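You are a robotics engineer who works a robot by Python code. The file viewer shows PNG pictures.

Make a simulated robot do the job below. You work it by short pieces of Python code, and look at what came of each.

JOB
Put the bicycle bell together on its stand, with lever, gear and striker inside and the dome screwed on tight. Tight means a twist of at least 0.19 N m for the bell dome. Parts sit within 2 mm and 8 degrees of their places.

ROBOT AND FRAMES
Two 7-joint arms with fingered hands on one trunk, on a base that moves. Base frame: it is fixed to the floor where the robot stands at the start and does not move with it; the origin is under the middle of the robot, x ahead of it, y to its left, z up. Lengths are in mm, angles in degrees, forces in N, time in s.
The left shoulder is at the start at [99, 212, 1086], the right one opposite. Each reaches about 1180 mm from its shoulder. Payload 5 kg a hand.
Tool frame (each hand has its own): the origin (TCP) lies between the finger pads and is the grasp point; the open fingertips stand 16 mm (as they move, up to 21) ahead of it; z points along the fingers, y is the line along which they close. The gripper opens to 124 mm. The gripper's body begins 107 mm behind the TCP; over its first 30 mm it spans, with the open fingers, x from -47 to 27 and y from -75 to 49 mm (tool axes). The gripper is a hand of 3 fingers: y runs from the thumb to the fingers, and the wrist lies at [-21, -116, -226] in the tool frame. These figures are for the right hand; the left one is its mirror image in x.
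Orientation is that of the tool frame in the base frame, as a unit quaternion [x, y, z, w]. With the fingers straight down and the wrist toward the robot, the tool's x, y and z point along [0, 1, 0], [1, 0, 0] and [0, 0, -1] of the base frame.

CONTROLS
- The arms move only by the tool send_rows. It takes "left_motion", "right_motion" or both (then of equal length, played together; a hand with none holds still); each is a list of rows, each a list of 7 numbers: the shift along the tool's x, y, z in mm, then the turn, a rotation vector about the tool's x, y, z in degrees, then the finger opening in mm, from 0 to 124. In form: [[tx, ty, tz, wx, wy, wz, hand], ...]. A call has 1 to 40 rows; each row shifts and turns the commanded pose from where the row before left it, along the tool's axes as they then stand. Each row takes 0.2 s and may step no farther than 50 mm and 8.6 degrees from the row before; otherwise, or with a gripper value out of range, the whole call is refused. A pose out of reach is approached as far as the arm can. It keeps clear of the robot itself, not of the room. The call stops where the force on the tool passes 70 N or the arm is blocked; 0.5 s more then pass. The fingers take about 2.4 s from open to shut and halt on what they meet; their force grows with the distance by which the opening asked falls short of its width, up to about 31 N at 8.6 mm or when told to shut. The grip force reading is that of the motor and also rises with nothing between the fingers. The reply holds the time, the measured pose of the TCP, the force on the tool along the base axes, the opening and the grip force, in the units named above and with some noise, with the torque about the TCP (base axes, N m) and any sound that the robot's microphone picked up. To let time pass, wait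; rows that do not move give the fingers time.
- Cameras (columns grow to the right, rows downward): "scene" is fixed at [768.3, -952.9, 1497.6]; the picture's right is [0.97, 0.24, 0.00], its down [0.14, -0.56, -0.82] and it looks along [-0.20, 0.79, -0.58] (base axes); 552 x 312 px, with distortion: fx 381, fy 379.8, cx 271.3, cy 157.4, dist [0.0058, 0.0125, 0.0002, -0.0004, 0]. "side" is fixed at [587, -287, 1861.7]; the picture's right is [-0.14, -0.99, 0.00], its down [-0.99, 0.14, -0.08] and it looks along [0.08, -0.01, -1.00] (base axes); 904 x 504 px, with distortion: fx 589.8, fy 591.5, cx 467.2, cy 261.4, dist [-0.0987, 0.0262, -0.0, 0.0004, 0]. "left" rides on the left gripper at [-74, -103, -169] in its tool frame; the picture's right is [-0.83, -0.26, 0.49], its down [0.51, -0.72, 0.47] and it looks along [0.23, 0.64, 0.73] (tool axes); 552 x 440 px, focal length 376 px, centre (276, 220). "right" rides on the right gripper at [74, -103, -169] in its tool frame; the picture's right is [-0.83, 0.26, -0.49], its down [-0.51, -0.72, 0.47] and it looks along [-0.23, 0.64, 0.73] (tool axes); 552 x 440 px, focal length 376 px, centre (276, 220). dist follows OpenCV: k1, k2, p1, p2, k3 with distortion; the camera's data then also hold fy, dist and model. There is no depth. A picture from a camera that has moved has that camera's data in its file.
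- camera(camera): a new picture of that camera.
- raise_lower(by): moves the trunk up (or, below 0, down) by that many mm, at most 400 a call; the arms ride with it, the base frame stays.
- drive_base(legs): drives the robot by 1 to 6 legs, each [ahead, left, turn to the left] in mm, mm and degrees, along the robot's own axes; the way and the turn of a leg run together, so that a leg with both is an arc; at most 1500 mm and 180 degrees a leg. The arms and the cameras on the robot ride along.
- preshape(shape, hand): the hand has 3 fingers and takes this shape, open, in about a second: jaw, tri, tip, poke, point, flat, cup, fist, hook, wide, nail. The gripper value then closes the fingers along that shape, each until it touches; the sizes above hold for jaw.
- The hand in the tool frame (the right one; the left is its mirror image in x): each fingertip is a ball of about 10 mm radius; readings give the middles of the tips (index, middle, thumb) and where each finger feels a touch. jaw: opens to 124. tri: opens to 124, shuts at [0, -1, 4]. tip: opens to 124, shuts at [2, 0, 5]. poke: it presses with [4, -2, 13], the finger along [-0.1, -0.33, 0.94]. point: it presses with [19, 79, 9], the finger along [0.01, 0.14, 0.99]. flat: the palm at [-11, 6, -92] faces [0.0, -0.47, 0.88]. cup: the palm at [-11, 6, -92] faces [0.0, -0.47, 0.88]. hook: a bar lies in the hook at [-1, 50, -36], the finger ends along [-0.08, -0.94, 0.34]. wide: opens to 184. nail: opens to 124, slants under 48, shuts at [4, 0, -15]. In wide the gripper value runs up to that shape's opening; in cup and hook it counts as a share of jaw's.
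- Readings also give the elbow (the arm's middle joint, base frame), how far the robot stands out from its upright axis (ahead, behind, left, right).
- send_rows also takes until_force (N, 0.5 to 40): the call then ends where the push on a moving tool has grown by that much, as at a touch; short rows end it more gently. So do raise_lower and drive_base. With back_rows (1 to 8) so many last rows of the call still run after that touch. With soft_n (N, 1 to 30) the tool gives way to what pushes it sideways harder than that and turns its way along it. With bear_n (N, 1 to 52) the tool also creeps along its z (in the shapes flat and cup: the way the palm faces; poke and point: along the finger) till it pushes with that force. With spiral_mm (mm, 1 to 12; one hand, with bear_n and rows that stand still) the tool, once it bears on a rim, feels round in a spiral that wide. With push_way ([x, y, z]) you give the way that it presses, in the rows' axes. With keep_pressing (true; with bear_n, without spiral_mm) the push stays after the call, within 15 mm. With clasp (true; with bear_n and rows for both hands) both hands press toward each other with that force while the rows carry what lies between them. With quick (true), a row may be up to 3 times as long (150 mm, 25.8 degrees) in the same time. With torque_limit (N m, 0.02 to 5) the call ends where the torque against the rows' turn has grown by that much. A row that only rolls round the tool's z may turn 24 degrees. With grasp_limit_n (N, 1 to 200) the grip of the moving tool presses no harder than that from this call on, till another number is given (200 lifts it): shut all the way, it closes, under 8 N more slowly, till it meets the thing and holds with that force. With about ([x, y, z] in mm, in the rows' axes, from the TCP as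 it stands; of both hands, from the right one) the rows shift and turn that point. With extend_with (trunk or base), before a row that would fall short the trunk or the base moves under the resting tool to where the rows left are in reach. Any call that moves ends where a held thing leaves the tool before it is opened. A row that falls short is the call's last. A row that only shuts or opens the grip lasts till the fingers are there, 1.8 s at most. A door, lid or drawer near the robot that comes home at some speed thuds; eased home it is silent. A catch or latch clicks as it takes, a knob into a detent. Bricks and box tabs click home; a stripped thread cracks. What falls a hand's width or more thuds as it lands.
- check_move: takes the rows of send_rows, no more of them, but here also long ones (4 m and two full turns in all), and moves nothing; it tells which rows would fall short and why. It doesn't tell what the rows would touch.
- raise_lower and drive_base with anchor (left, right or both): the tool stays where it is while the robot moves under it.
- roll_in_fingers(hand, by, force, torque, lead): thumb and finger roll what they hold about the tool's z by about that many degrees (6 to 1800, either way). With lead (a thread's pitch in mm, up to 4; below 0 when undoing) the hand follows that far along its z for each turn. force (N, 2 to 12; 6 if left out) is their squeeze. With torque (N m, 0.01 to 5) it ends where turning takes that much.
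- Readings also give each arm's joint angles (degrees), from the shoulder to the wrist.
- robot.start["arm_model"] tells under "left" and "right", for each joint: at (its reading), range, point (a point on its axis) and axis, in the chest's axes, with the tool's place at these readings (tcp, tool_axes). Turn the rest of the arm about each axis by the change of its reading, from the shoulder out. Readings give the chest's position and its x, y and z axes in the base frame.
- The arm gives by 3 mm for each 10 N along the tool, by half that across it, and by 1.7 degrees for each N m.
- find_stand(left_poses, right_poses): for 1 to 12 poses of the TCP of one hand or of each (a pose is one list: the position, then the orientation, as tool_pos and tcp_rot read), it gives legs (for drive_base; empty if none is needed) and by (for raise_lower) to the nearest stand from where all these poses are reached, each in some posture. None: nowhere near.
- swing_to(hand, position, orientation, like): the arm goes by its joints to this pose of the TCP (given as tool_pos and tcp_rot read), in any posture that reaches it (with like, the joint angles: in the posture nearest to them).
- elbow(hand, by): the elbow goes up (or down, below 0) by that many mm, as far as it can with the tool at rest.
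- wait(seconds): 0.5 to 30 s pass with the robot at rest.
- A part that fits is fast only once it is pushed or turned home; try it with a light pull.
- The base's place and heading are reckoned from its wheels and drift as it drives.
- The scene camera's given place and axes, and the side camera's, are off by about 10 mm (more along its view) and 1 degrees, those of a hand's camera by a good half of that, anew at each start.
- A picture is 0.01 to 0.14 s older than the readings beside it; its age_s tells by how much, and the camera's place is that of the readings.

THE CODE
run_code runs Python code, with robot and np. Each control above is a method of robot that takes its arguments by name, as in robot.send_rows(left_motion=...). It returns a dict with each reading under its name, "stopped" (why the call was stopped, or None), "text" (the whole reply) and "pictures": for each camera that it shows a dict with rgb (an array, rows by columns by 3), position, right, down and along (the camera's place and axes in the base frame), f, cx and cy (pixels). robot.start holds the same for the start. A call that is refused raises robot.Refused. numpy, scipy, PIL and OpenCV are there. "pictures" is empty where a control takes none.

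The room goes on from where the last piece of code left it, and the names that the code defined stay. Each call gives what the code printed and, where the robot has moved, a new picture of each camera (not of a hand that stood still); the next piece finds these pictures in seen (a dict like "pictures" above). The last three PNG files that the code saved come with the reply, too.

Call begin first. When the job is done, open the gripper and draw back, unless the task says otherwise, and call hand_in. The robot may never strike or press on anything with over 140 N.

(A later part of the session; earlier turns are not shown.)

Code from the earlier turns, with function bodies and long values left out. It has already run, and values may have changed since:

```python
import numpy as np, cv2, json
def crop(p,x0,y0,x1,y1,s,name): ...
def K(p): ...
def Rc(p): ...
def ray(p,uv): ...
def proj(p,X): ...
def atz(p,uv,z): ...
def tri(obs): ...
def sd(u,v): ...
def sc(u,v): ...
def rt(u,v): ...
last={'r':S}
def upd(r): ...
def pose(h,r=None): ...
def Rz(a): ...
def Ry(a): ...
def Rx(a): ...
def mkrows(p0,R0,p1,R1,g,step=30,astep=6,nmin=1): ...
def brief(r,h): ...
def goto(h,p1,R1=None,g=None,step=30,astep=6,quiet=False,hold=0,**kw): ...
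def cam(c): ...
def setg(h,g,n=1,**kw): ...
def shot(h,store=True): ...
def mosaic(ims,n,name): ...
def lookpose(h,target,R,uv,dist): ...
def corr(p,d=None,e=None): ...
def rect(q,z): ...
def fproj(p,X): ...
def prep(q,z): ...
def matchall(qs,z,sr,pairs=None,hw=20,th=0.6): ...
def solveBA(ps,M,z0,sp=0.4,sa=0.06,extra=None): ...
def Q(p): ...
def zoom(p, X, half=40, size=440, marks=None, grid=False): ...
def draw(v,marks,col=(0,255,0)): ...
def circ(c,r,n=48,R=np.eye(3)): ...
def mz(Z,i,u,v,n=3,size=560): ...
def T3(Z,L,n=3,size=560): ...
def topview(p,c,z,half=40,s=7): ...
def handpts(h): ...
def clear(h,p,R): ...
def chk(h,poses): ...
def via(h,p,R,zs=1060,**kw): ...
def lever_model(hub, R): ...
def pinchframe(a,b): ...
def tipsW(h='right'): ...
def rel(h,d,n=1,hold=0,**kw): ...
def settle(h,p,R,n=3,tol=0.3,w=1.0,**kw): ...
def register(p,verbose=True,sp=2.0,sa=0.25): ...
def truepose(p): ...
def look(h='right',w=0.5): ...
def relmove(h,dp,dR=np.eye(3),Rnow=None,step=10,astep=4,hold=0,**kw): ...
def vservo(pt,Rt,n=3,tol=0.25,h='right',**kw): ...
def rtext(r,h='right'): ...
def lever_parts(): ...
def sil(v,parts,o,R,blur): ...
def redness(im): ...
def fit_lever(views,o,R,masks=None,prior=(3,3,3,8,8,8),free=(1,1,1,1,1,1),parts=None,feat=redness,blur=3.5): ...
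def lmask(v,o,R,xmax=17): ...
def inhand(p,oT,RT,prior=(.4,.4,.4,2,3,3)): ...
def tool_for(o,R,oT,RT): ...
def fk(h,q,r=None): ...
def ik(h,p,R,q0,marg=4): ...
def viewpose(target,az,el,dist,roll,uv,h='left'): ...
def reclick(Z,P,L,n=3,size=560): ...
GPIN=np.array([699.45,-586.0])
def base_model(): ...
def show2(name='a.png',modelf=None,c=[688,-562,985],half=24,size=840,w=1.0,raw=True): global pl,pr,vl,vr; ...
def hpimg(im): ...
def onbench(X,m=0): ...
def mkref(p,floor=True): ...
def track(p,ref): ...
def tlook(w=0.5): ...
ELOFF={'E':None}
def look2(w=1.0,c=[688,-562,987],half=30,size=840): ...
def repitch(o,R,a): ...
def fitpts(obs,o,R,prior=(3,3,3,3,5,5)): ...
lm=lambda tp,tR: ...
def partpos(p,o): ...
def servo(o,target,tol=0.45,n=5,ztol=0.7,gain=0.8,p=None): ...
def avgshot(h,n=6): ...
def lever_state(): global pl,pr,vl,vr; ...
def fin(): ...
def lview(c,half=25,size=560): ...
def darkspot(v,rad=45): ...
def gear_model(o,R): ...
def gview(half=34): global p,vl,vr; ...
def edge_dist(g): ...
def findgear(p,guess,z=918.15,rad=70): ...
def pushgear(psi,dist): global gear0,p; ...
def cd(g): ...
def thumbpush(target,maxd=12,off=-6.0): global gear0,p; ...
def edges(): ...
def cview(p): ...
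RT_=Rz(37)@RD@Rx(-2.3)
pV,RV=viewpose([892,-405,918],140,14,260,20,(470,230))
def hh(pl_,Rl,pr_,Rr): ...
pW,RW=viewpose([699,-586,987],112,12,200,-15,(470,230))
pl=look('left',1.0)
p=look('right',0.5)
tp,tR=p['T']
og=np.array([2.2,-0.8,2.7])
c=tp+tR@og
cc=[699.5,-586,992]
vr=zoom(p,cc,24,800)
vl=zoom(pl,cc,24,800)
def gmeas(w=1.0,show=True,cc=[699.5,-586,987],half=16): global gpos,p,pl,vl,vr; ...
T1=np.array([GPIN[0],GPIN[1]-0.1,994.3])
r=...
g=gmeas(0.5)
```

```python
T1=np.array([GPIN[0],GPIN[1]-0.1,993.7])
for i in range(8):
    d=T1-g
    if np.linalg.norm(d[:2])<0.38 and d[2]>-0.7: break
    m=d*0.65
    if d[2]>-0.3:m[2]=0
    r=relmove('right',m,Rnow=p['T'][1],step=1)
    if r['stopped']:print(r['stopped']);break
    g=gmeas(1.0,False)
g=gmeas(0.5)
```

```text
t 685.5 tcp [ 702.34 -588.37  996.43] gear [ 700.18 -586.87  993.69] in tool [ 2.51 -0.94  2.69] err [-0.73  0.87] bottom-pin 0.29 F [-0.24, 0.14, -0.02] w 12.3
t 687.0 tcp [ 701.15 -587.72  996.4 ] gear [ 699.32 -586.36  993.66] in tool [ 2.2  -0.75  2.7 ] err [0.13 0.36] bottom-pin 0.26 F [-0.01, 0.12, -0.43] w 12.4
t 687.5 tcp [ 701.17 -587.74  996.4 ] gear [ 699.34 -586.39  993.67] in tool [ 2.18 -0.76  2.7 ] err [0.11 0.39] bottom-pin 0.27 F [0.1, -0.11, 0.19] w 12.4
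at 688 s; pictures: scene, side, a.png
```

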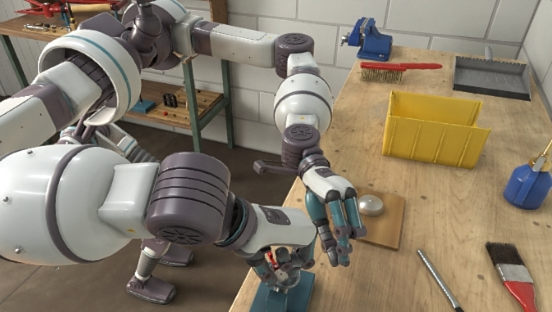

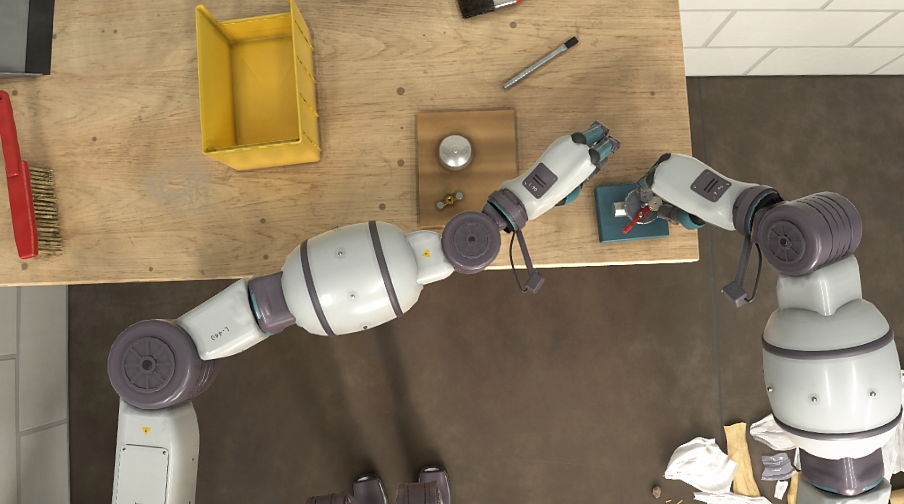

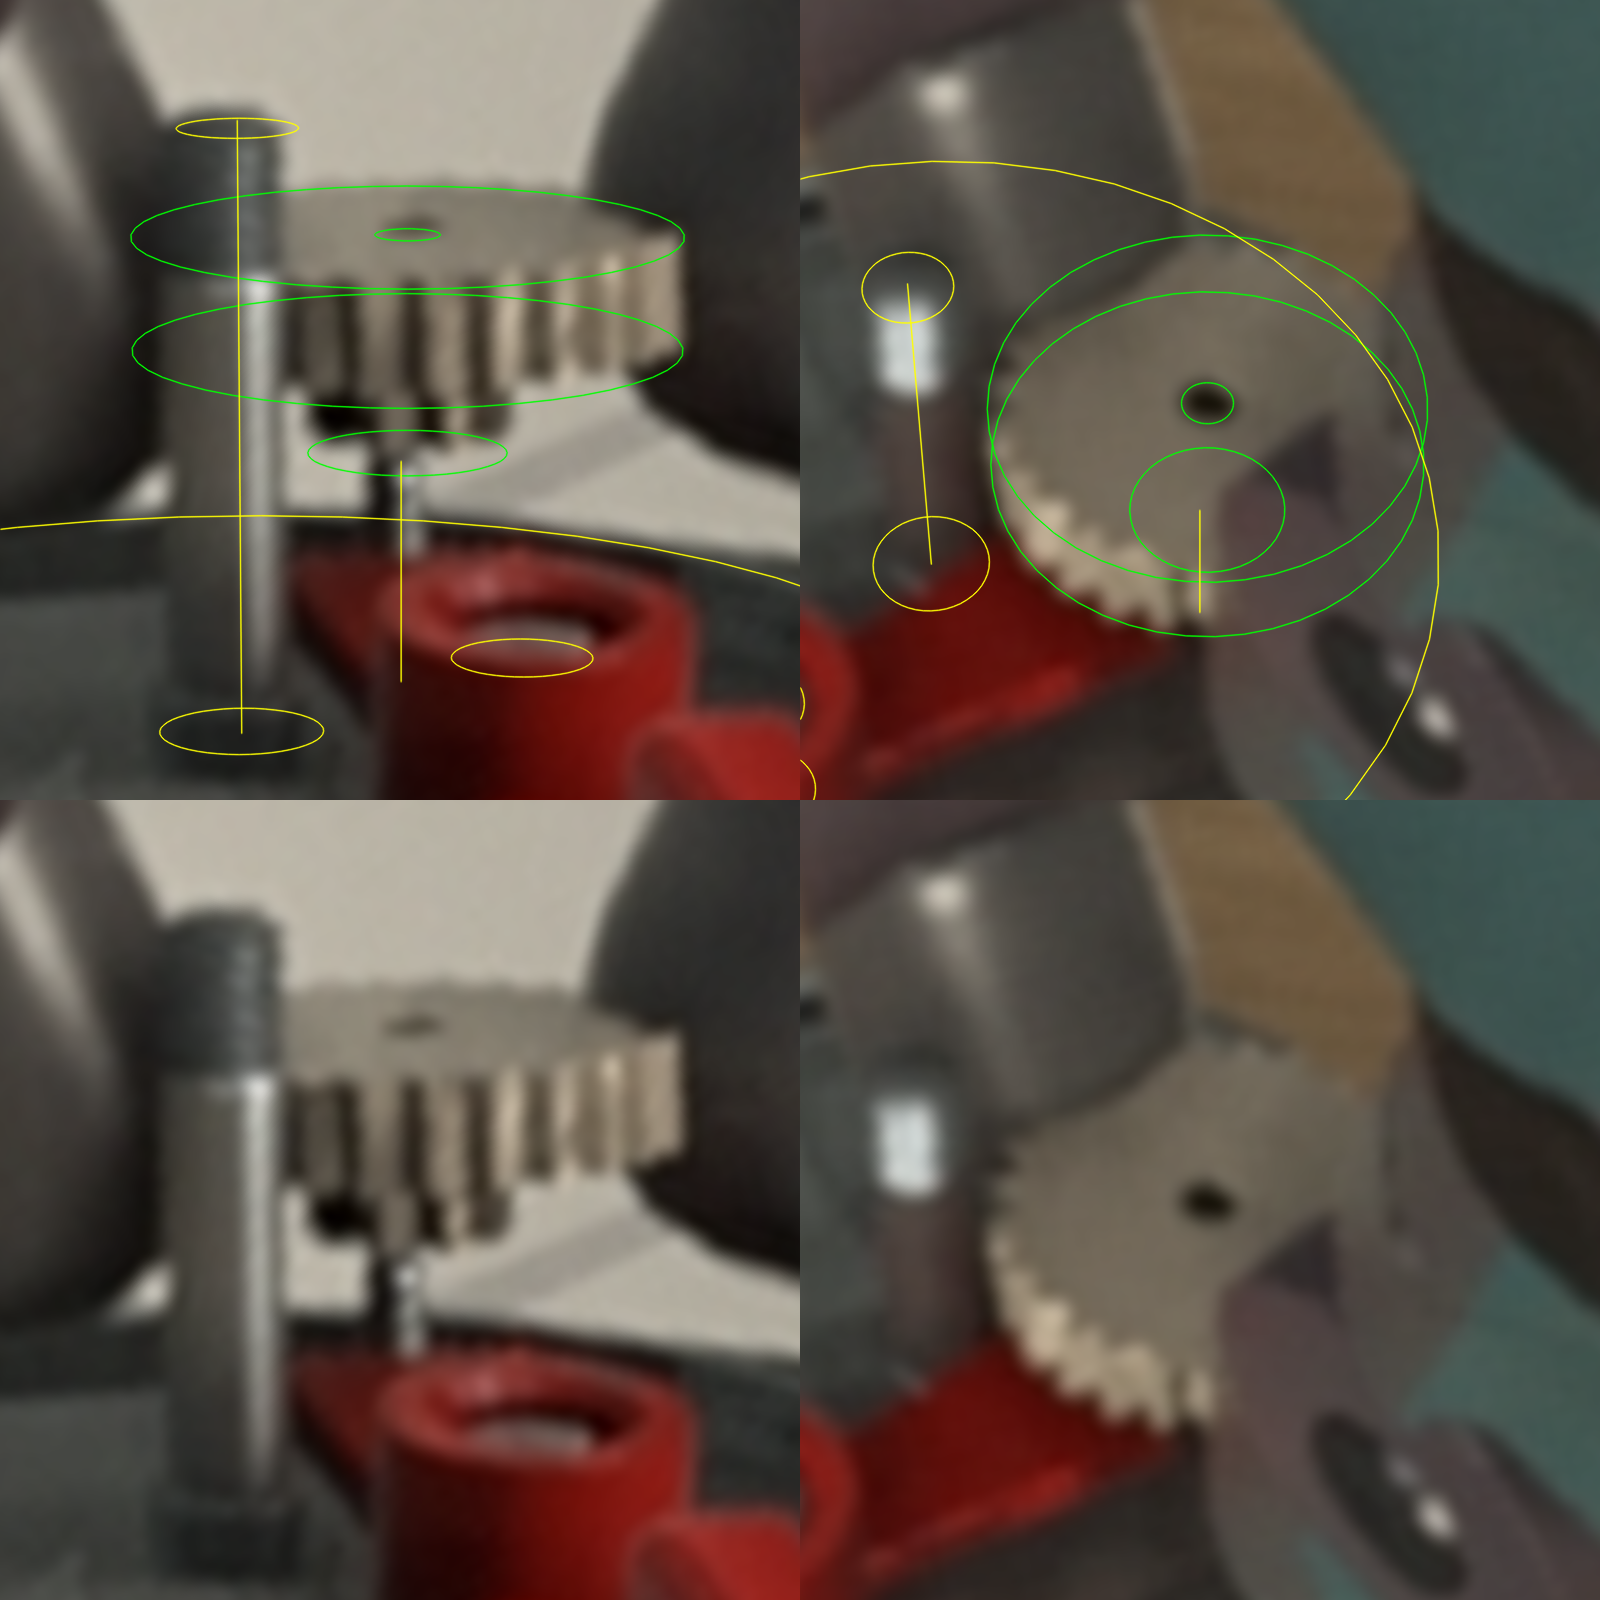

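```python
r=relmove('right',[0.15,0.1,-1.0],Rnow=p['T'][1],step=0.5);print(r['stopped'])
g=gmeas(1.0)
```

```text
None
t 689.8 tcp [ 700.87 -586.53  995.4 ] gear [ 699.05 -585.18  992.66] in tool [ 2.18 -0.75  2.7 ] err [ 0.4  -0.82] bottom-pin -0.74 F [0.01, 0.04, 0.11] w 12.4
at 690 s; pictures: scene, side, a.png
```

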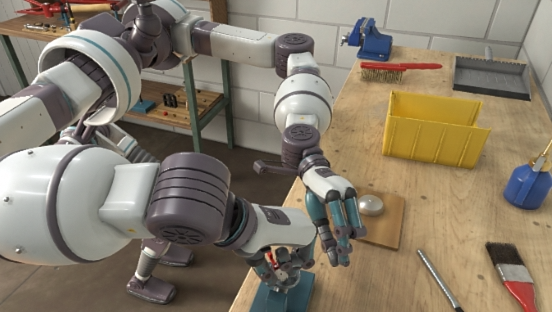

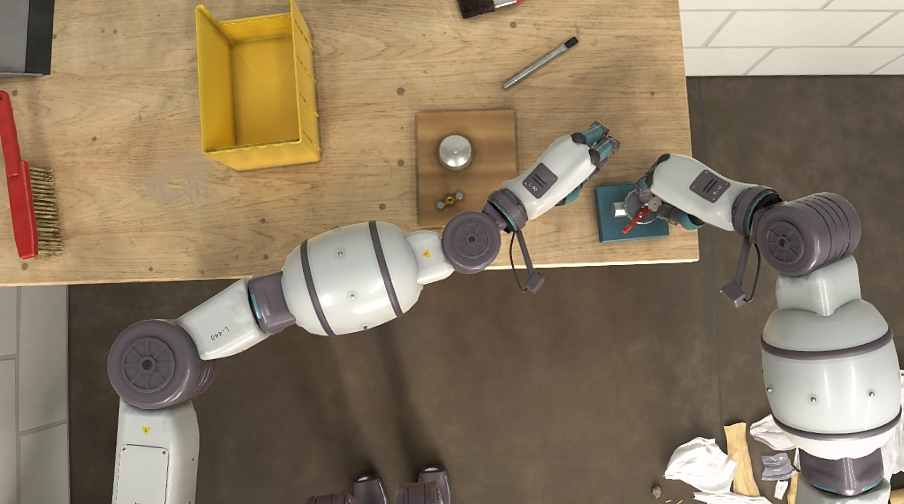

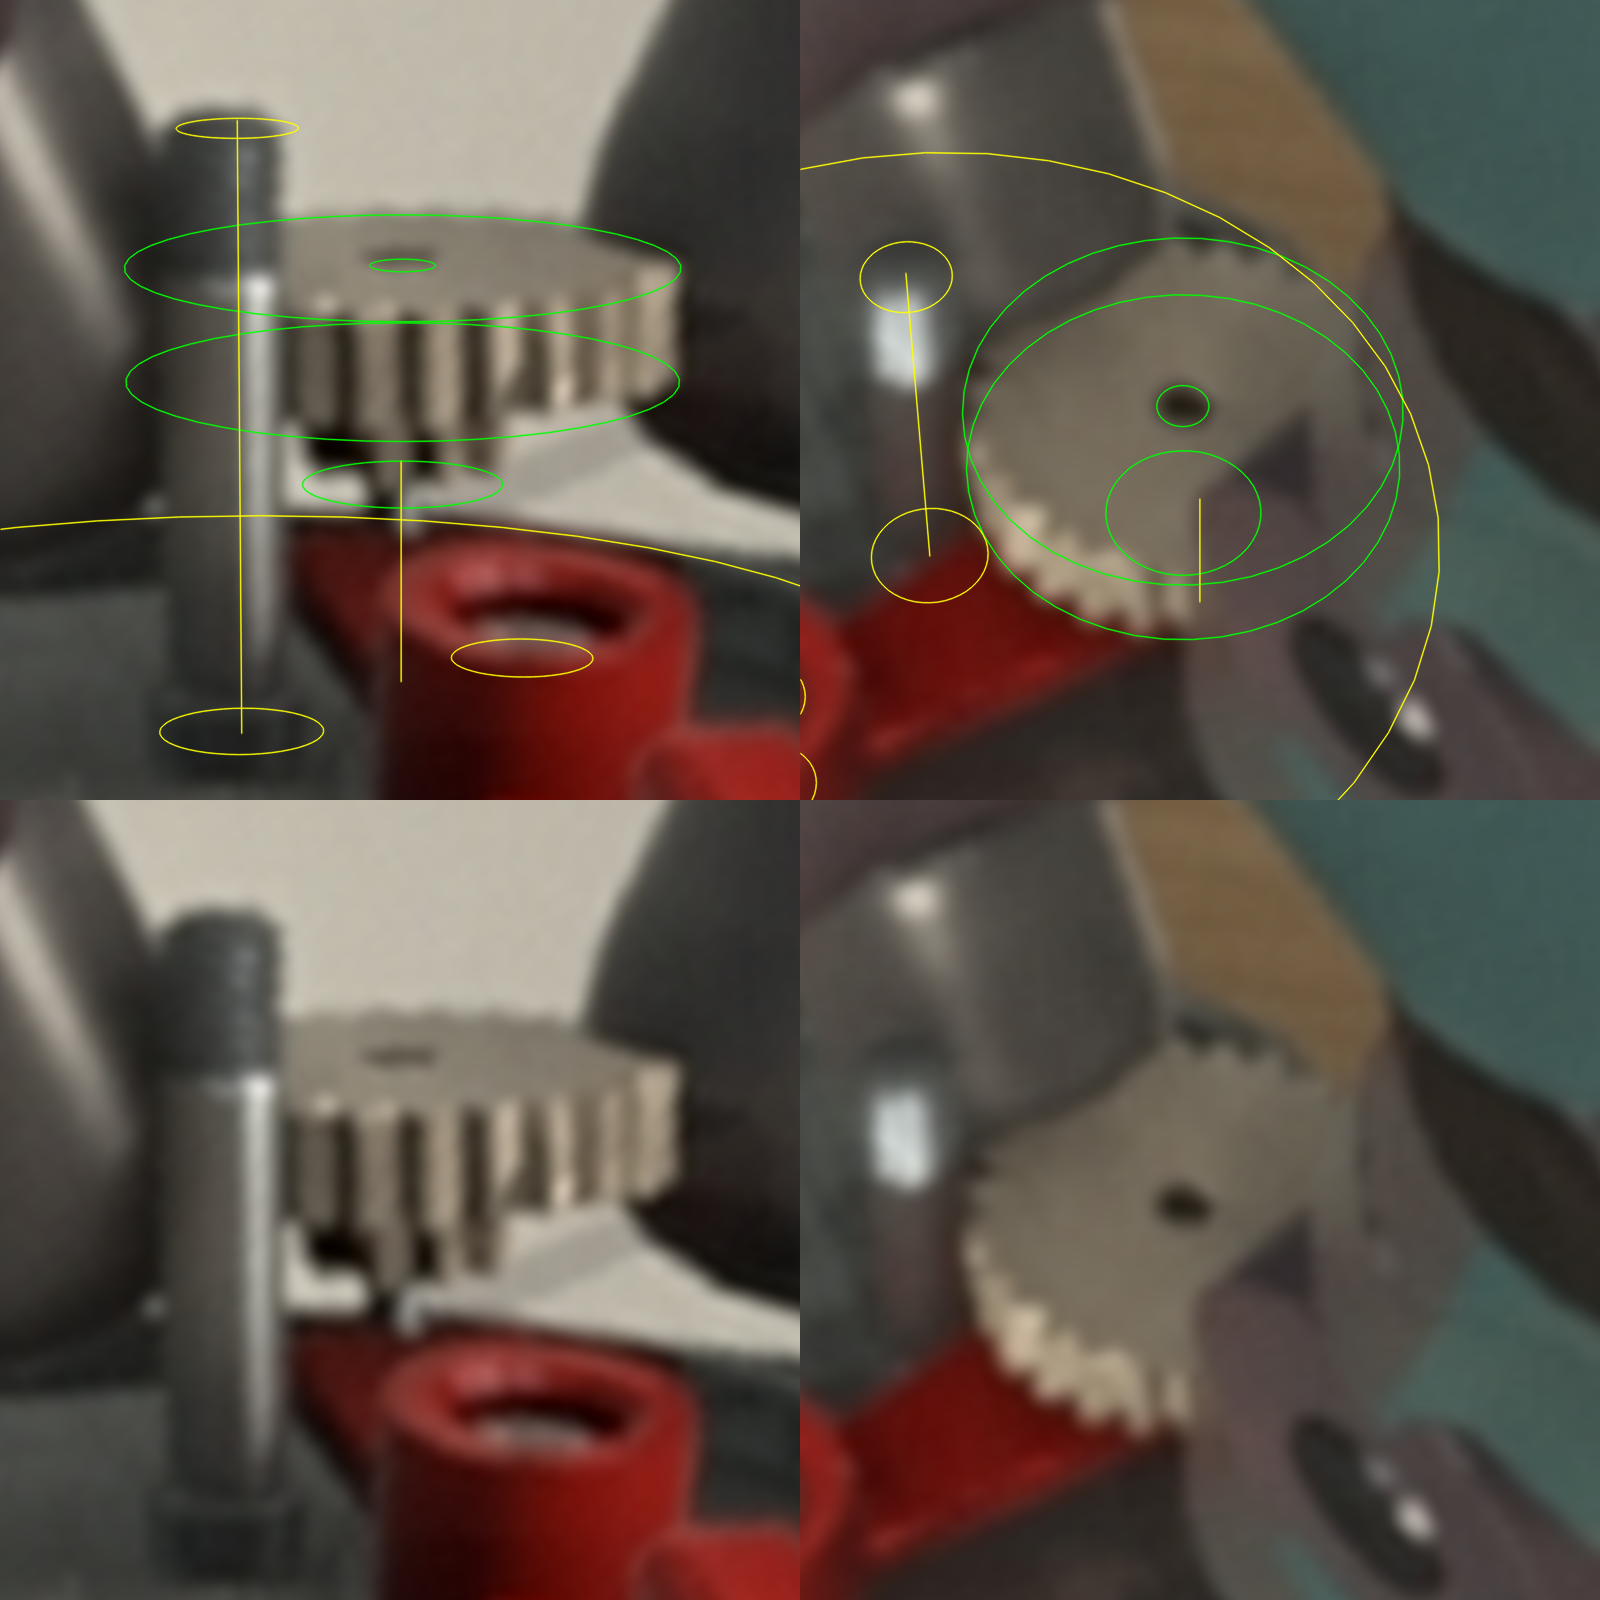

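```python
r=relmove('right',[0.15,-0.3,-1.0],Rnow=p['T'][1],step=0.5);print(r['stopped'])
g=gmeas(1.0)
```

```text
None
t 692.0 tcp [ 700.83 -586.57  994.63] gear [ 699.05 -585.03  991.89] in tool [ 2.31 -0.61  2.71] err [ 0.4  -0.97] bottom-pin -1.51 F [0.33, 0.14, 0.09] w 12.4
at 693 s; pictures: scene, side, a.png
```

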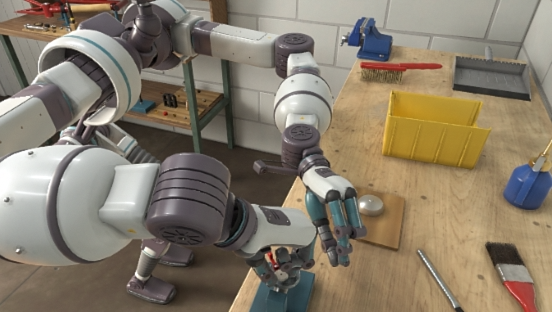

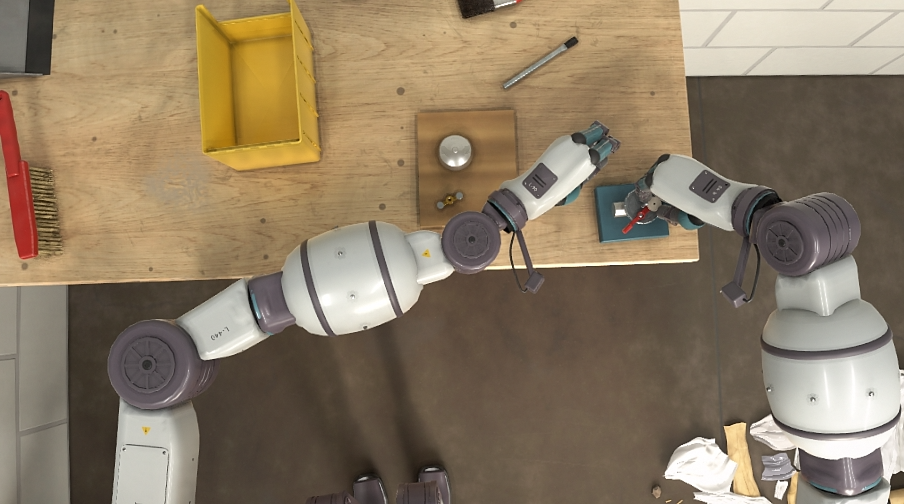

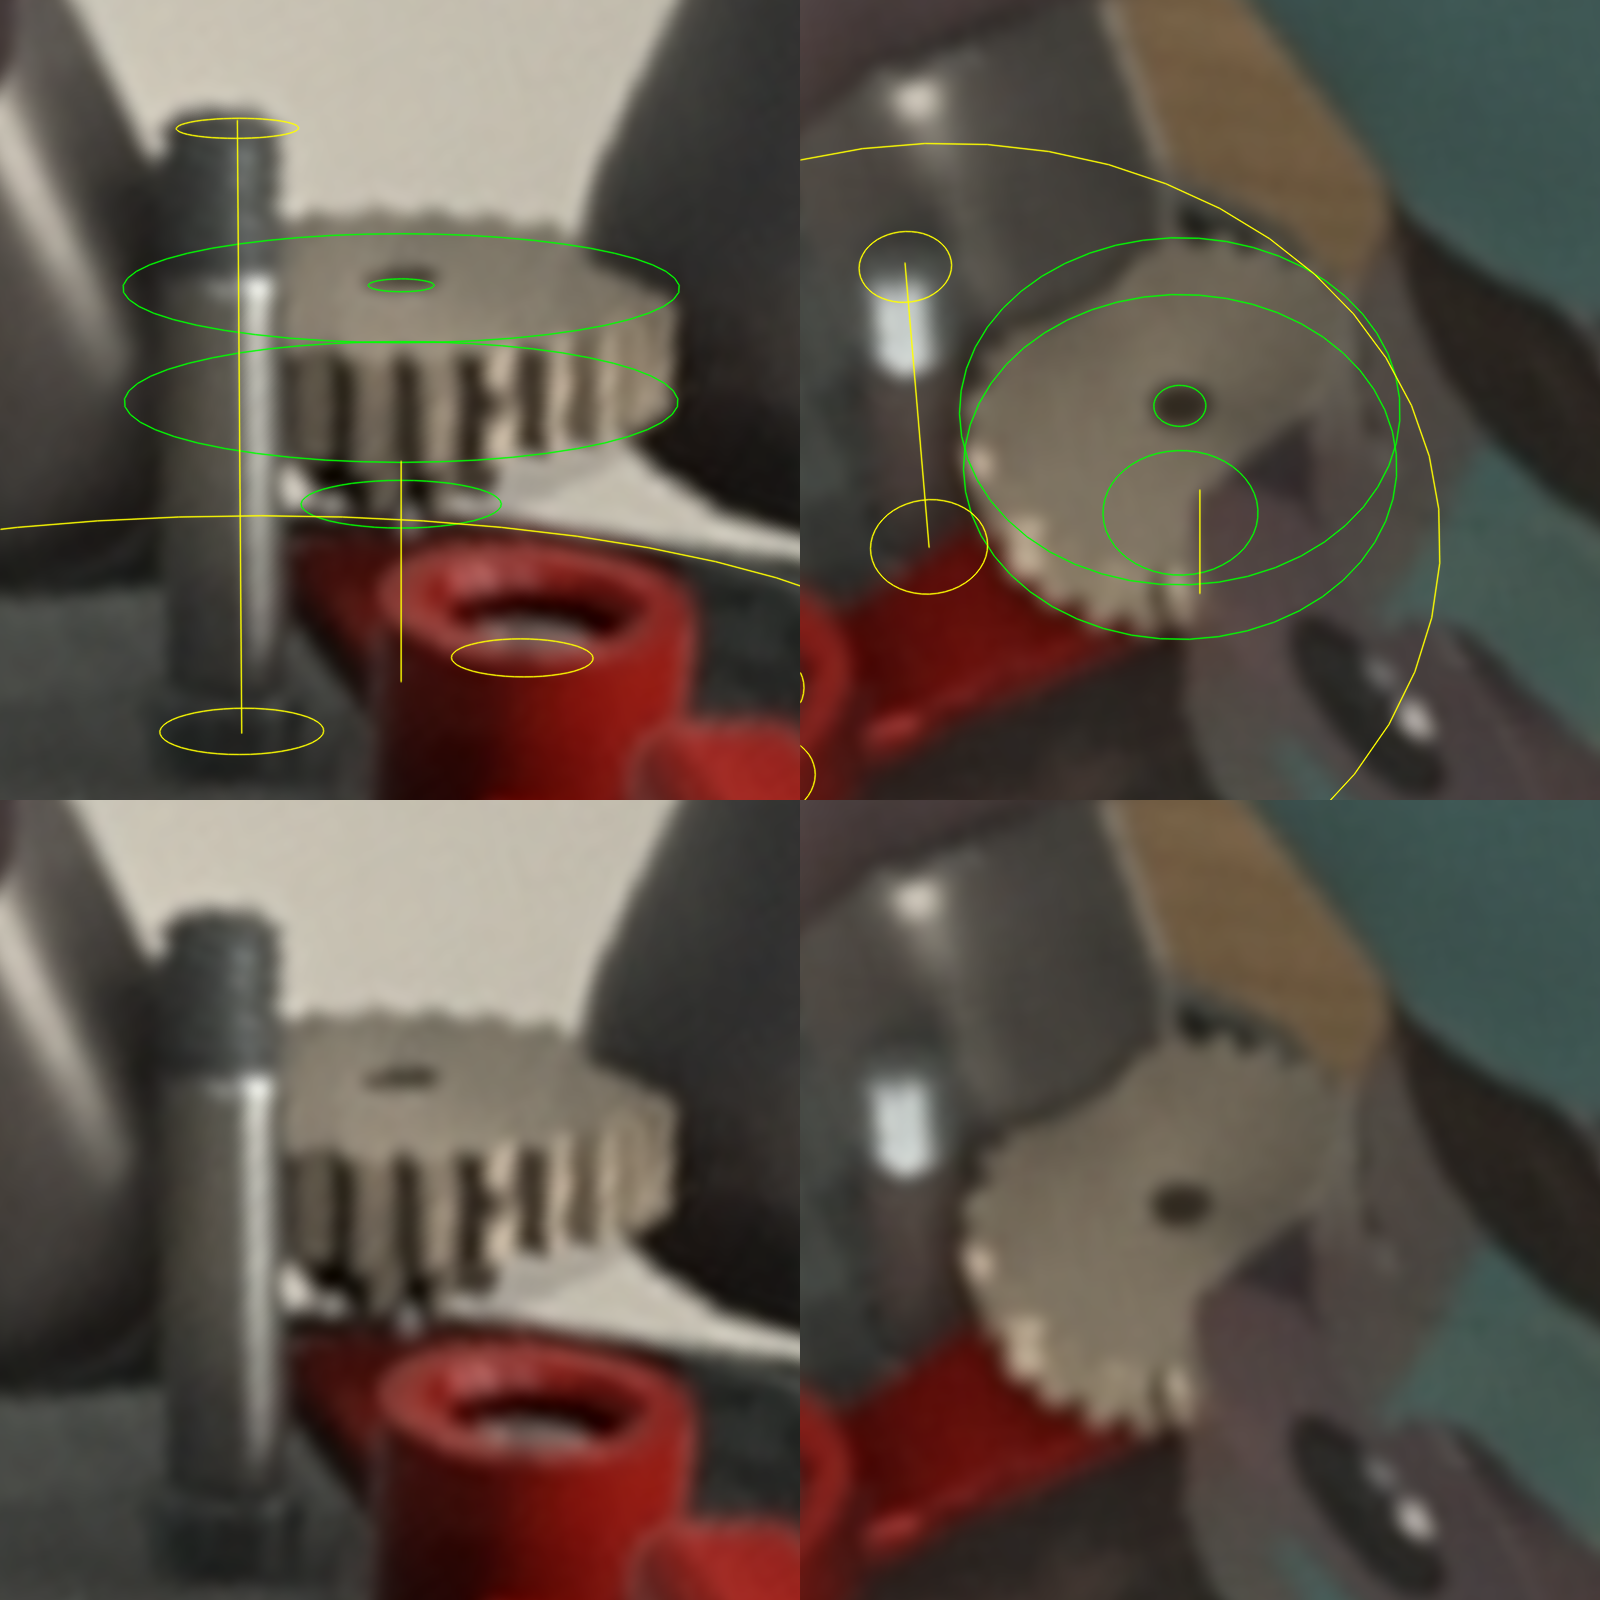

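```python
r=relmove('right',[0.3,-0.7,-0.8],Rnow=p['T'][1],step=0.4);print(r['stopped'])
g=gmeas(1.0); print(last['r']['right_touch'])
```

```text
None
t 694.2 tcp [ 701.28 -587.45  993.42] gear [ 699.55 -585.95  990.68] in tool [ 2.25 -0.59  2.71] err [-0.1  -0.05] bottom-pin -2.72 F [-0.03, 0.54, -0.32] w 12.4
[[2.1, 8.4, 5.2], None, [1.1, -11.6, 4.6]]
at 695 s; pictures: scene, side, a.png
```

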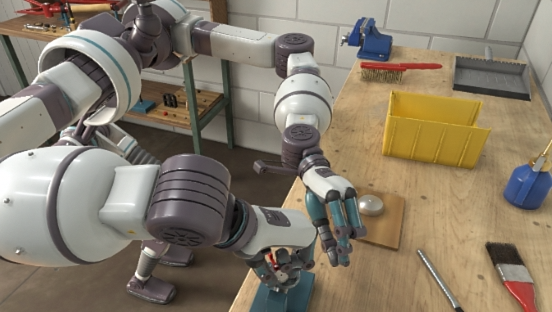

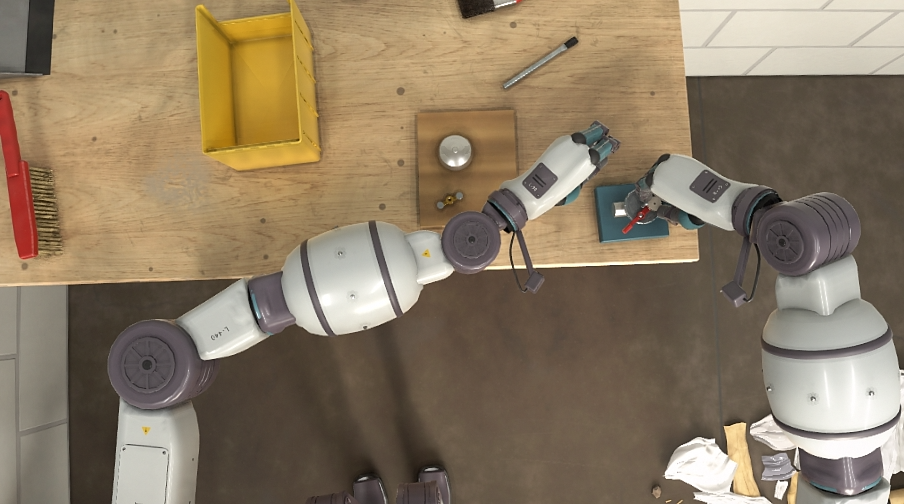

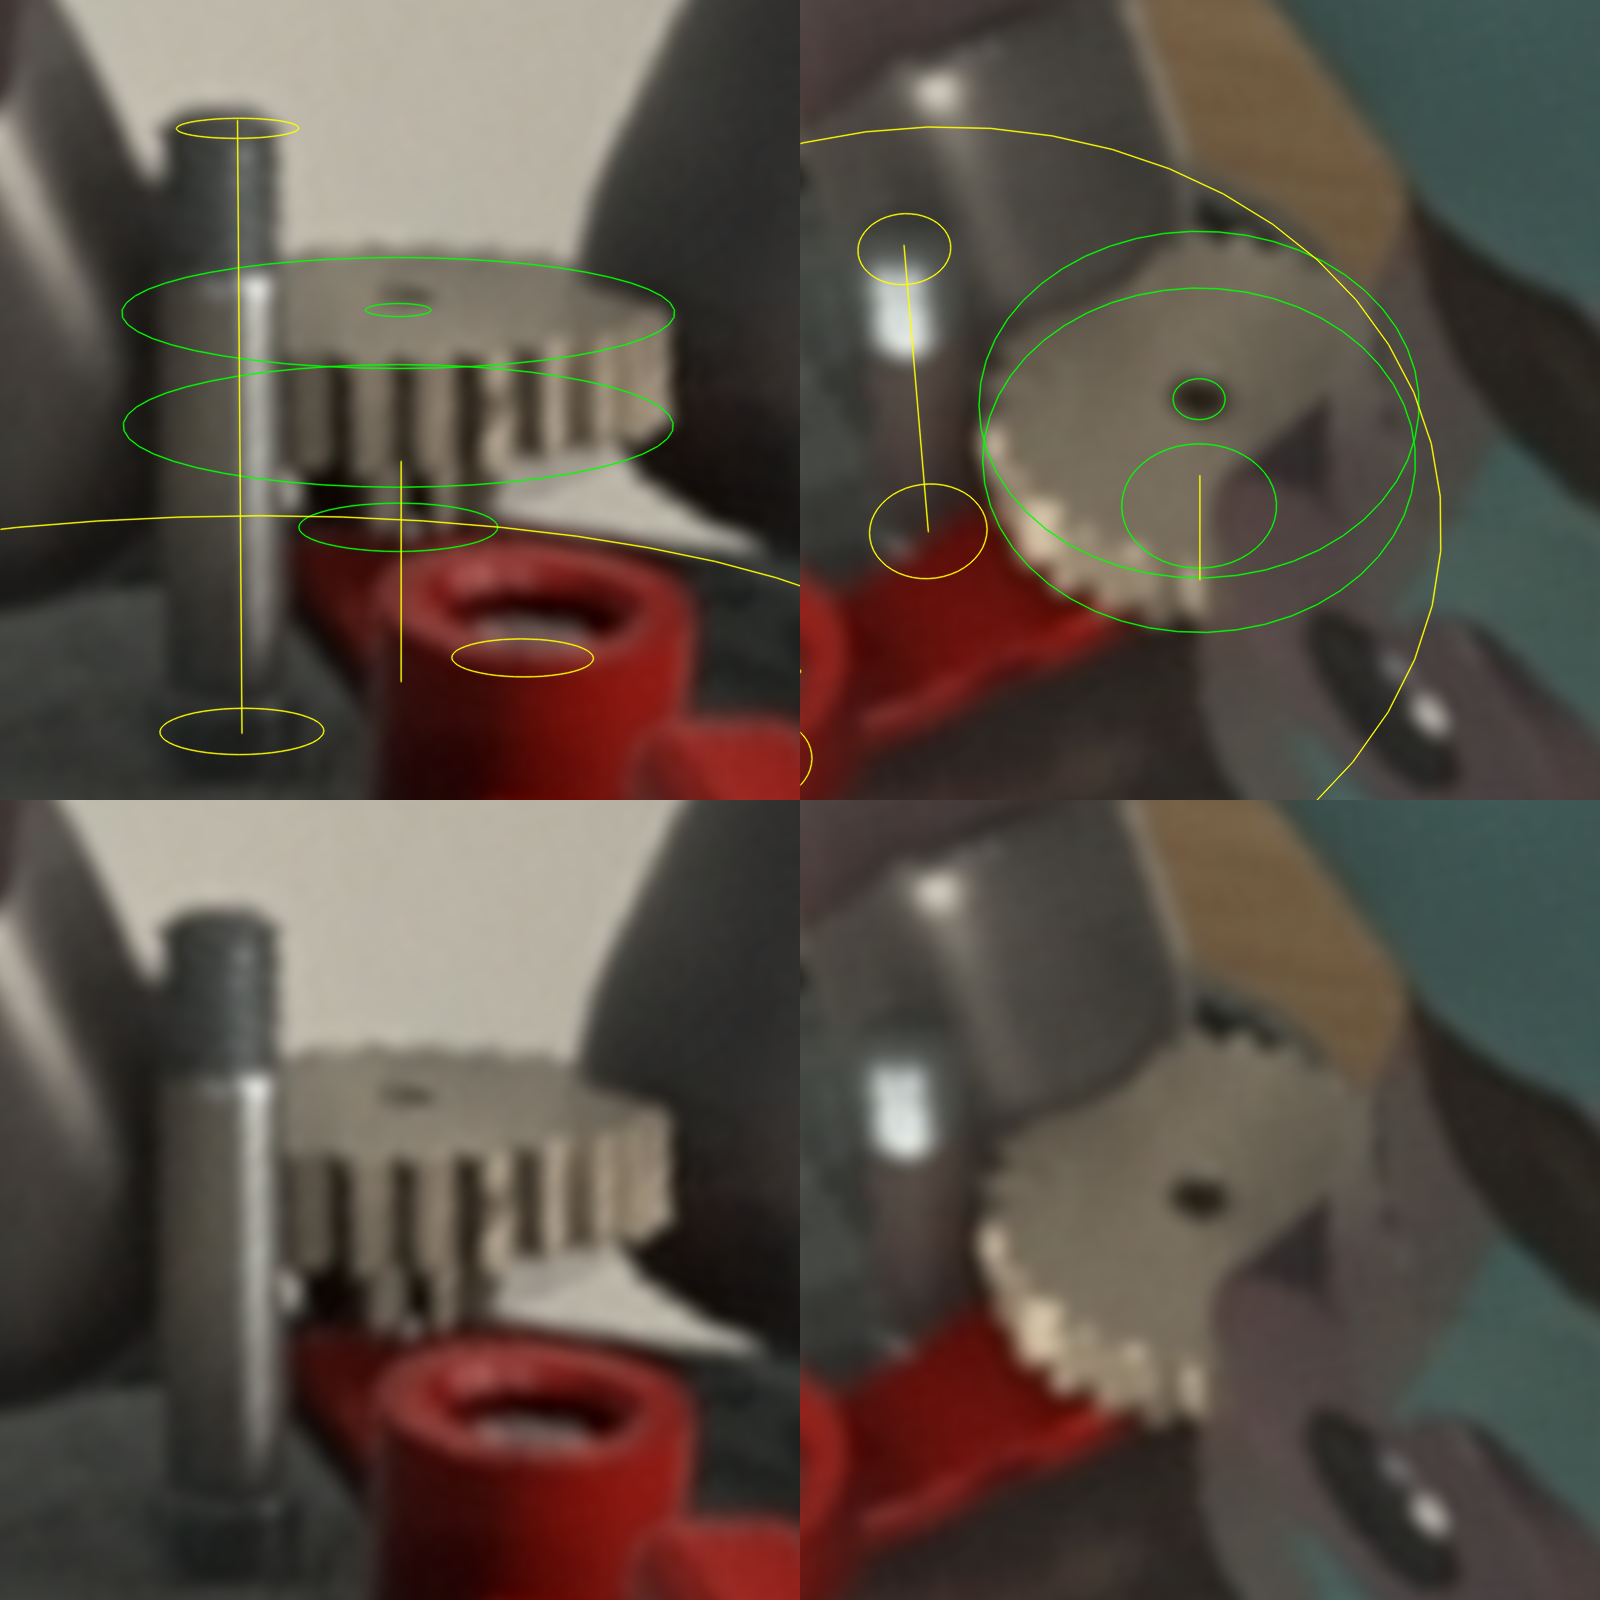

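```python
for i in range(4):
    e=np.array([*(np.array(GPIN[:2])-g[:2])*0.5,-1.0])
    r=relmove('right',e,Rnow=p['T'][1],step=0.5)
    g=gmeas(1.0,False); F=last['r']['right_mean force']; print(r['stopped'],last['r']['right_touch'])
    if r['stopped'] or F[2]>1.0: break
g=gmeas(0.5)
```

```text
t 696.6 tcp [ 700.73 -587.4   992.42] gear [ 699.3  -585.76  989.69] in tool [ 2.18 -0.27  2.72] err [ 0.15 -0.24] bottom-pin -3.71 F [0.87, 0.57, -0.5] w 12.3
None [[2.2, 9.0, 5.8], None, [0.9, -10.2, 4.1]]
t 698.4 tcp [ 701.7  -586.97  991.84] gear [ 699.94 -585.45  989.1 ] in tool [ 2.28 -0.6   2.71] err [-0.49 -0.55] bottom-pin -4.30 F [-0.68, -0.35, 0.56] w 12.3
None [[2.7, 9.4, 5.1], None, [0.7, -11.1, 5.5]]
t 700.1 tcp [ 701.59 -587.03  991.43] gear [ 699.82 -585.56  988.69] in tool [ 2.25 -0.63  2.71] err [-0.37 -0.44] bottom-pin -4.71 F [0.42, -0.14, 0.97] w 12.3
None [[2.8, 9.6, 7.0], None, [1.2, -12.3, 6.2]]
t 701.8 tcp [ 701.4  -586.92  991.42] gear [ 699.62 -585.43  988.68] in tool [ 2.27 -0.63  2.71] err [-0.17 -0.57] bottom-pin -4.72 F [0.55, -0.9, 2.71] w 12.3
None [[2.4, 9.8, 8.3], None, [1.4, -12.5, 5.4]]
t 702.3 tcp [ 701.38 -587.    991.5 ] gear [ 699.61 -585.5   988.76] in tool [ 2.27 -0.62  2.71] err [-0.16 -0.5 ] bottom-pin -4.64 F [0.74, -0.53, 2.52] w 12.3
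at 703 s; pictures: scene, side, a.png
```

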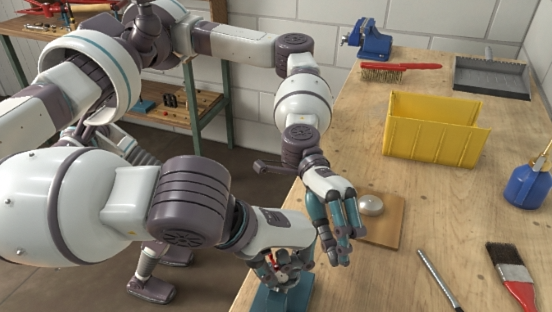

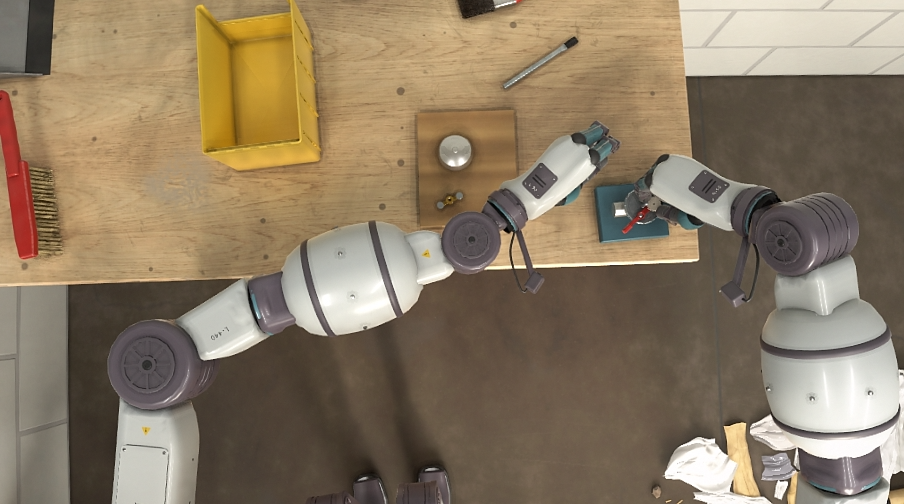

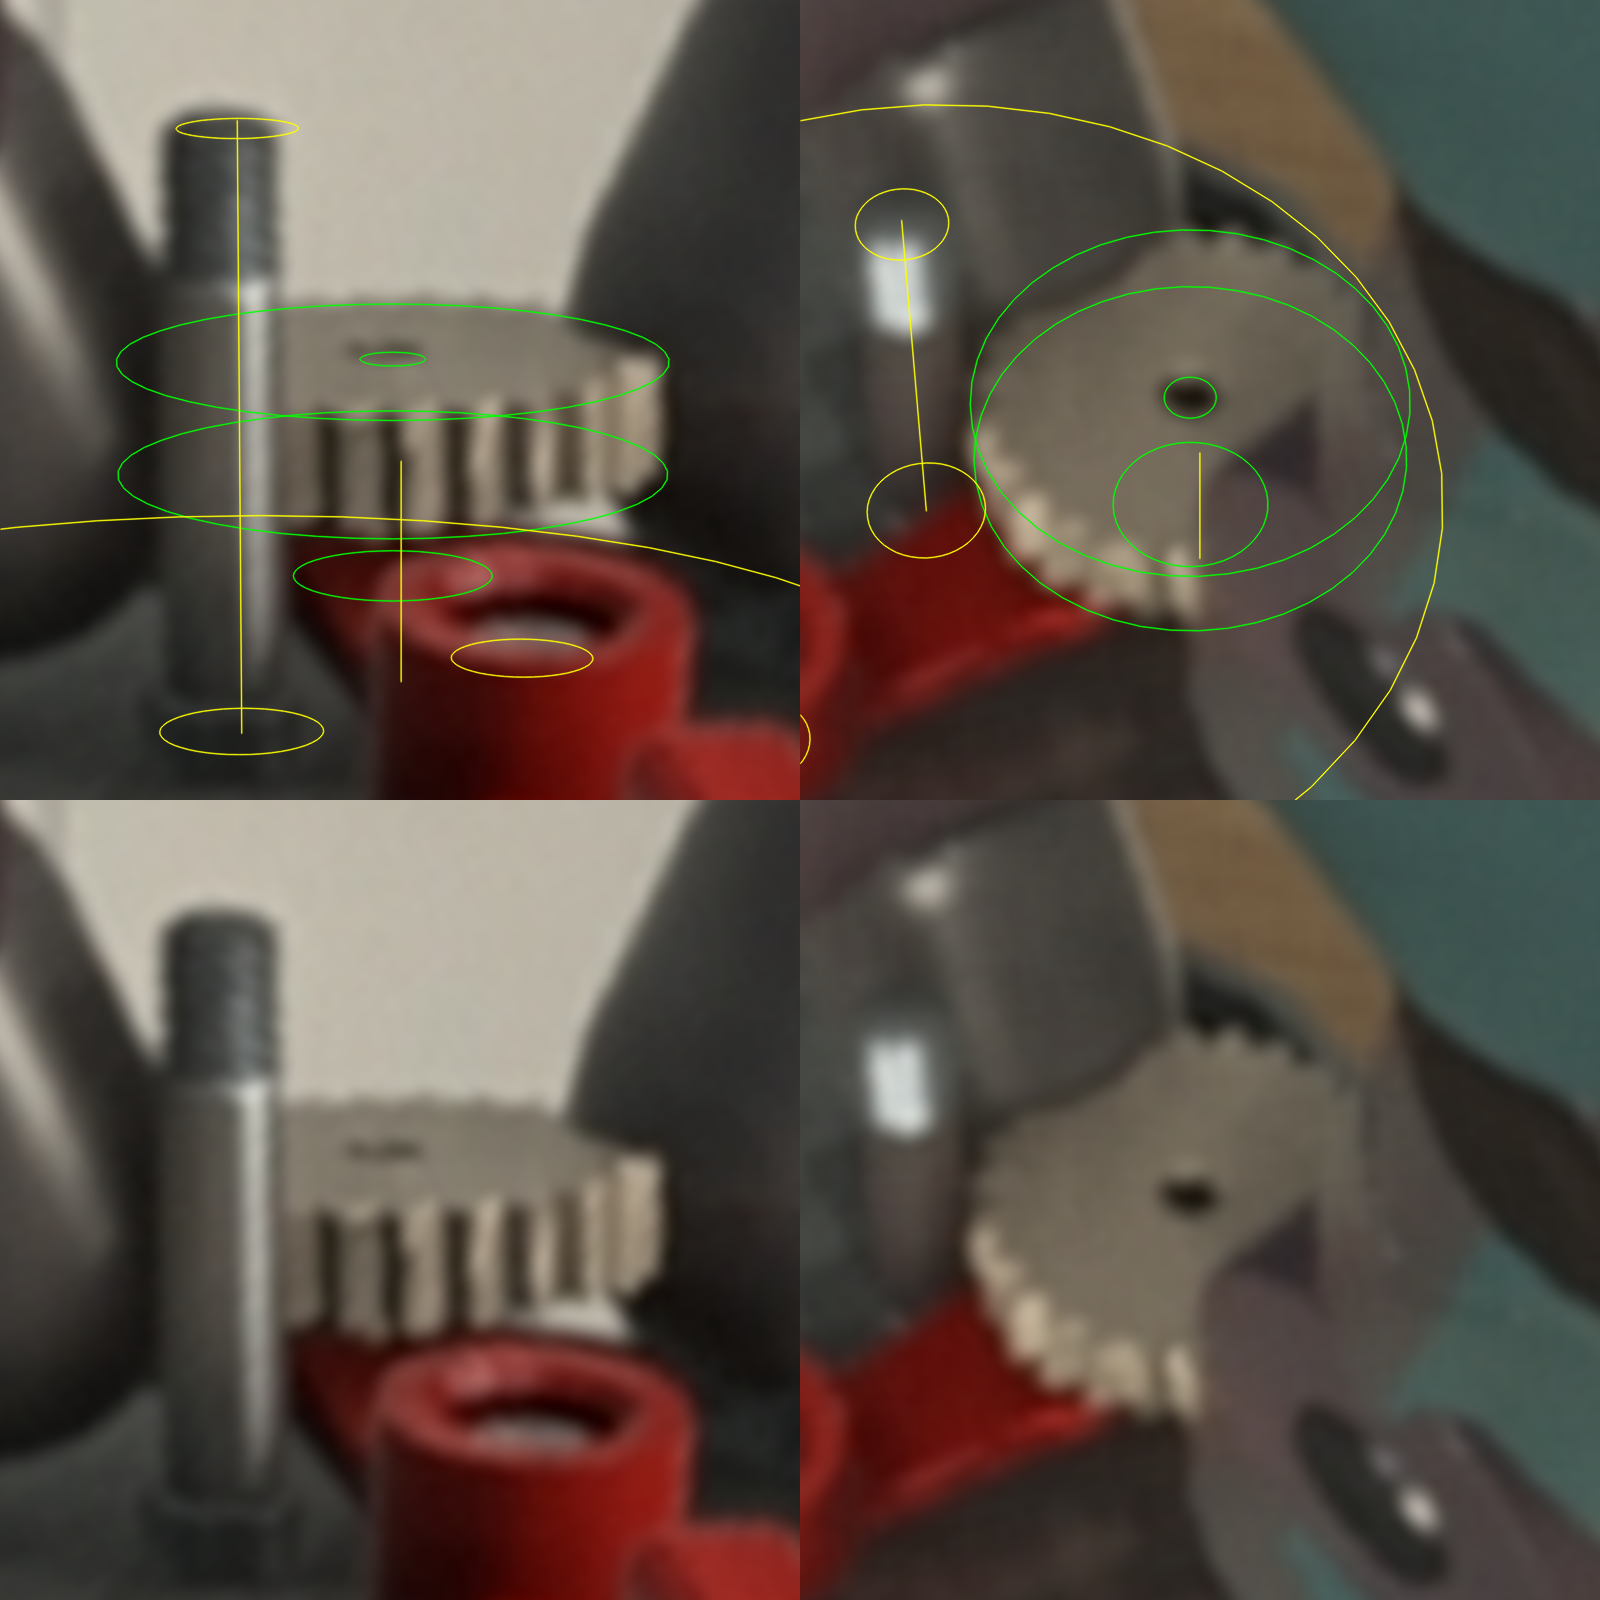

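```python
r=relmove('right',[0,-0.2,1.3],Rnow=p['T'][1],step=0.7,hold=2); print(r['stopped'],r.get('right_mean force'))
r=setg('right',25,4); print(rtext(r))
def bview(c=[697,-579,985],half=24,gz=984.2,w=1.0,mod=None):
    global p,pl,vr,vl
    p=look('right',w);pl=shot('left',False);pl['E']=ELOFF['E']
    vr=zoom(p,c,half+6,800);vl=zoom(pl,c,half,800)
    for v in(vr,vl):
        draw(v,gear_model(np.array([*GPIN[:2],gz]),np.eye(3)));draw(v,base_model(),(255,255,0))
        if mod: draw(v,mod,(0,255,255))
    mosaic([vl['rgb'],vr['rgb'],vl['raw'],vr['raw']],2,'a.png');print(p['T'][0],last['r']['right_mean force'])
bview()
```

```text
None [-0.13, -0.54, 0.61]
t: 705.5
right_tool_pos: [700.4, -586.2, 992.3]
right_tcp_rot: [0.446, 0.895, 0.018, 0.01]
right_wrist_force: [-0.3, 0.5, 0.5]
right_mean force: [0.14, -0.07, 0.46]
right_wrist_torque: [-0.01, -0.01, 0.02]
right_grip_width: 26.2
right_grip_force: 0.0
right_shape: tip
right_fingertips: [[2.1, 23.0, 4.4], [-12.9, -4.0, -59.0], [-0.2, -24.0, 4.3]]
right_joint angles: [-8.9, 97.4, 55.5, 89.0, 116.4, -66.7, -34.6]
right_elbow: [177.6, -681.8, 1132.4]
right joints allow a turn about the tool's z of: [220.0, -130.0]
None
[ 701.42 -586.89  991.43] [0.07, -0.4, 0.16]
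at 707 s; pictures: scene, right, side, a.png
```

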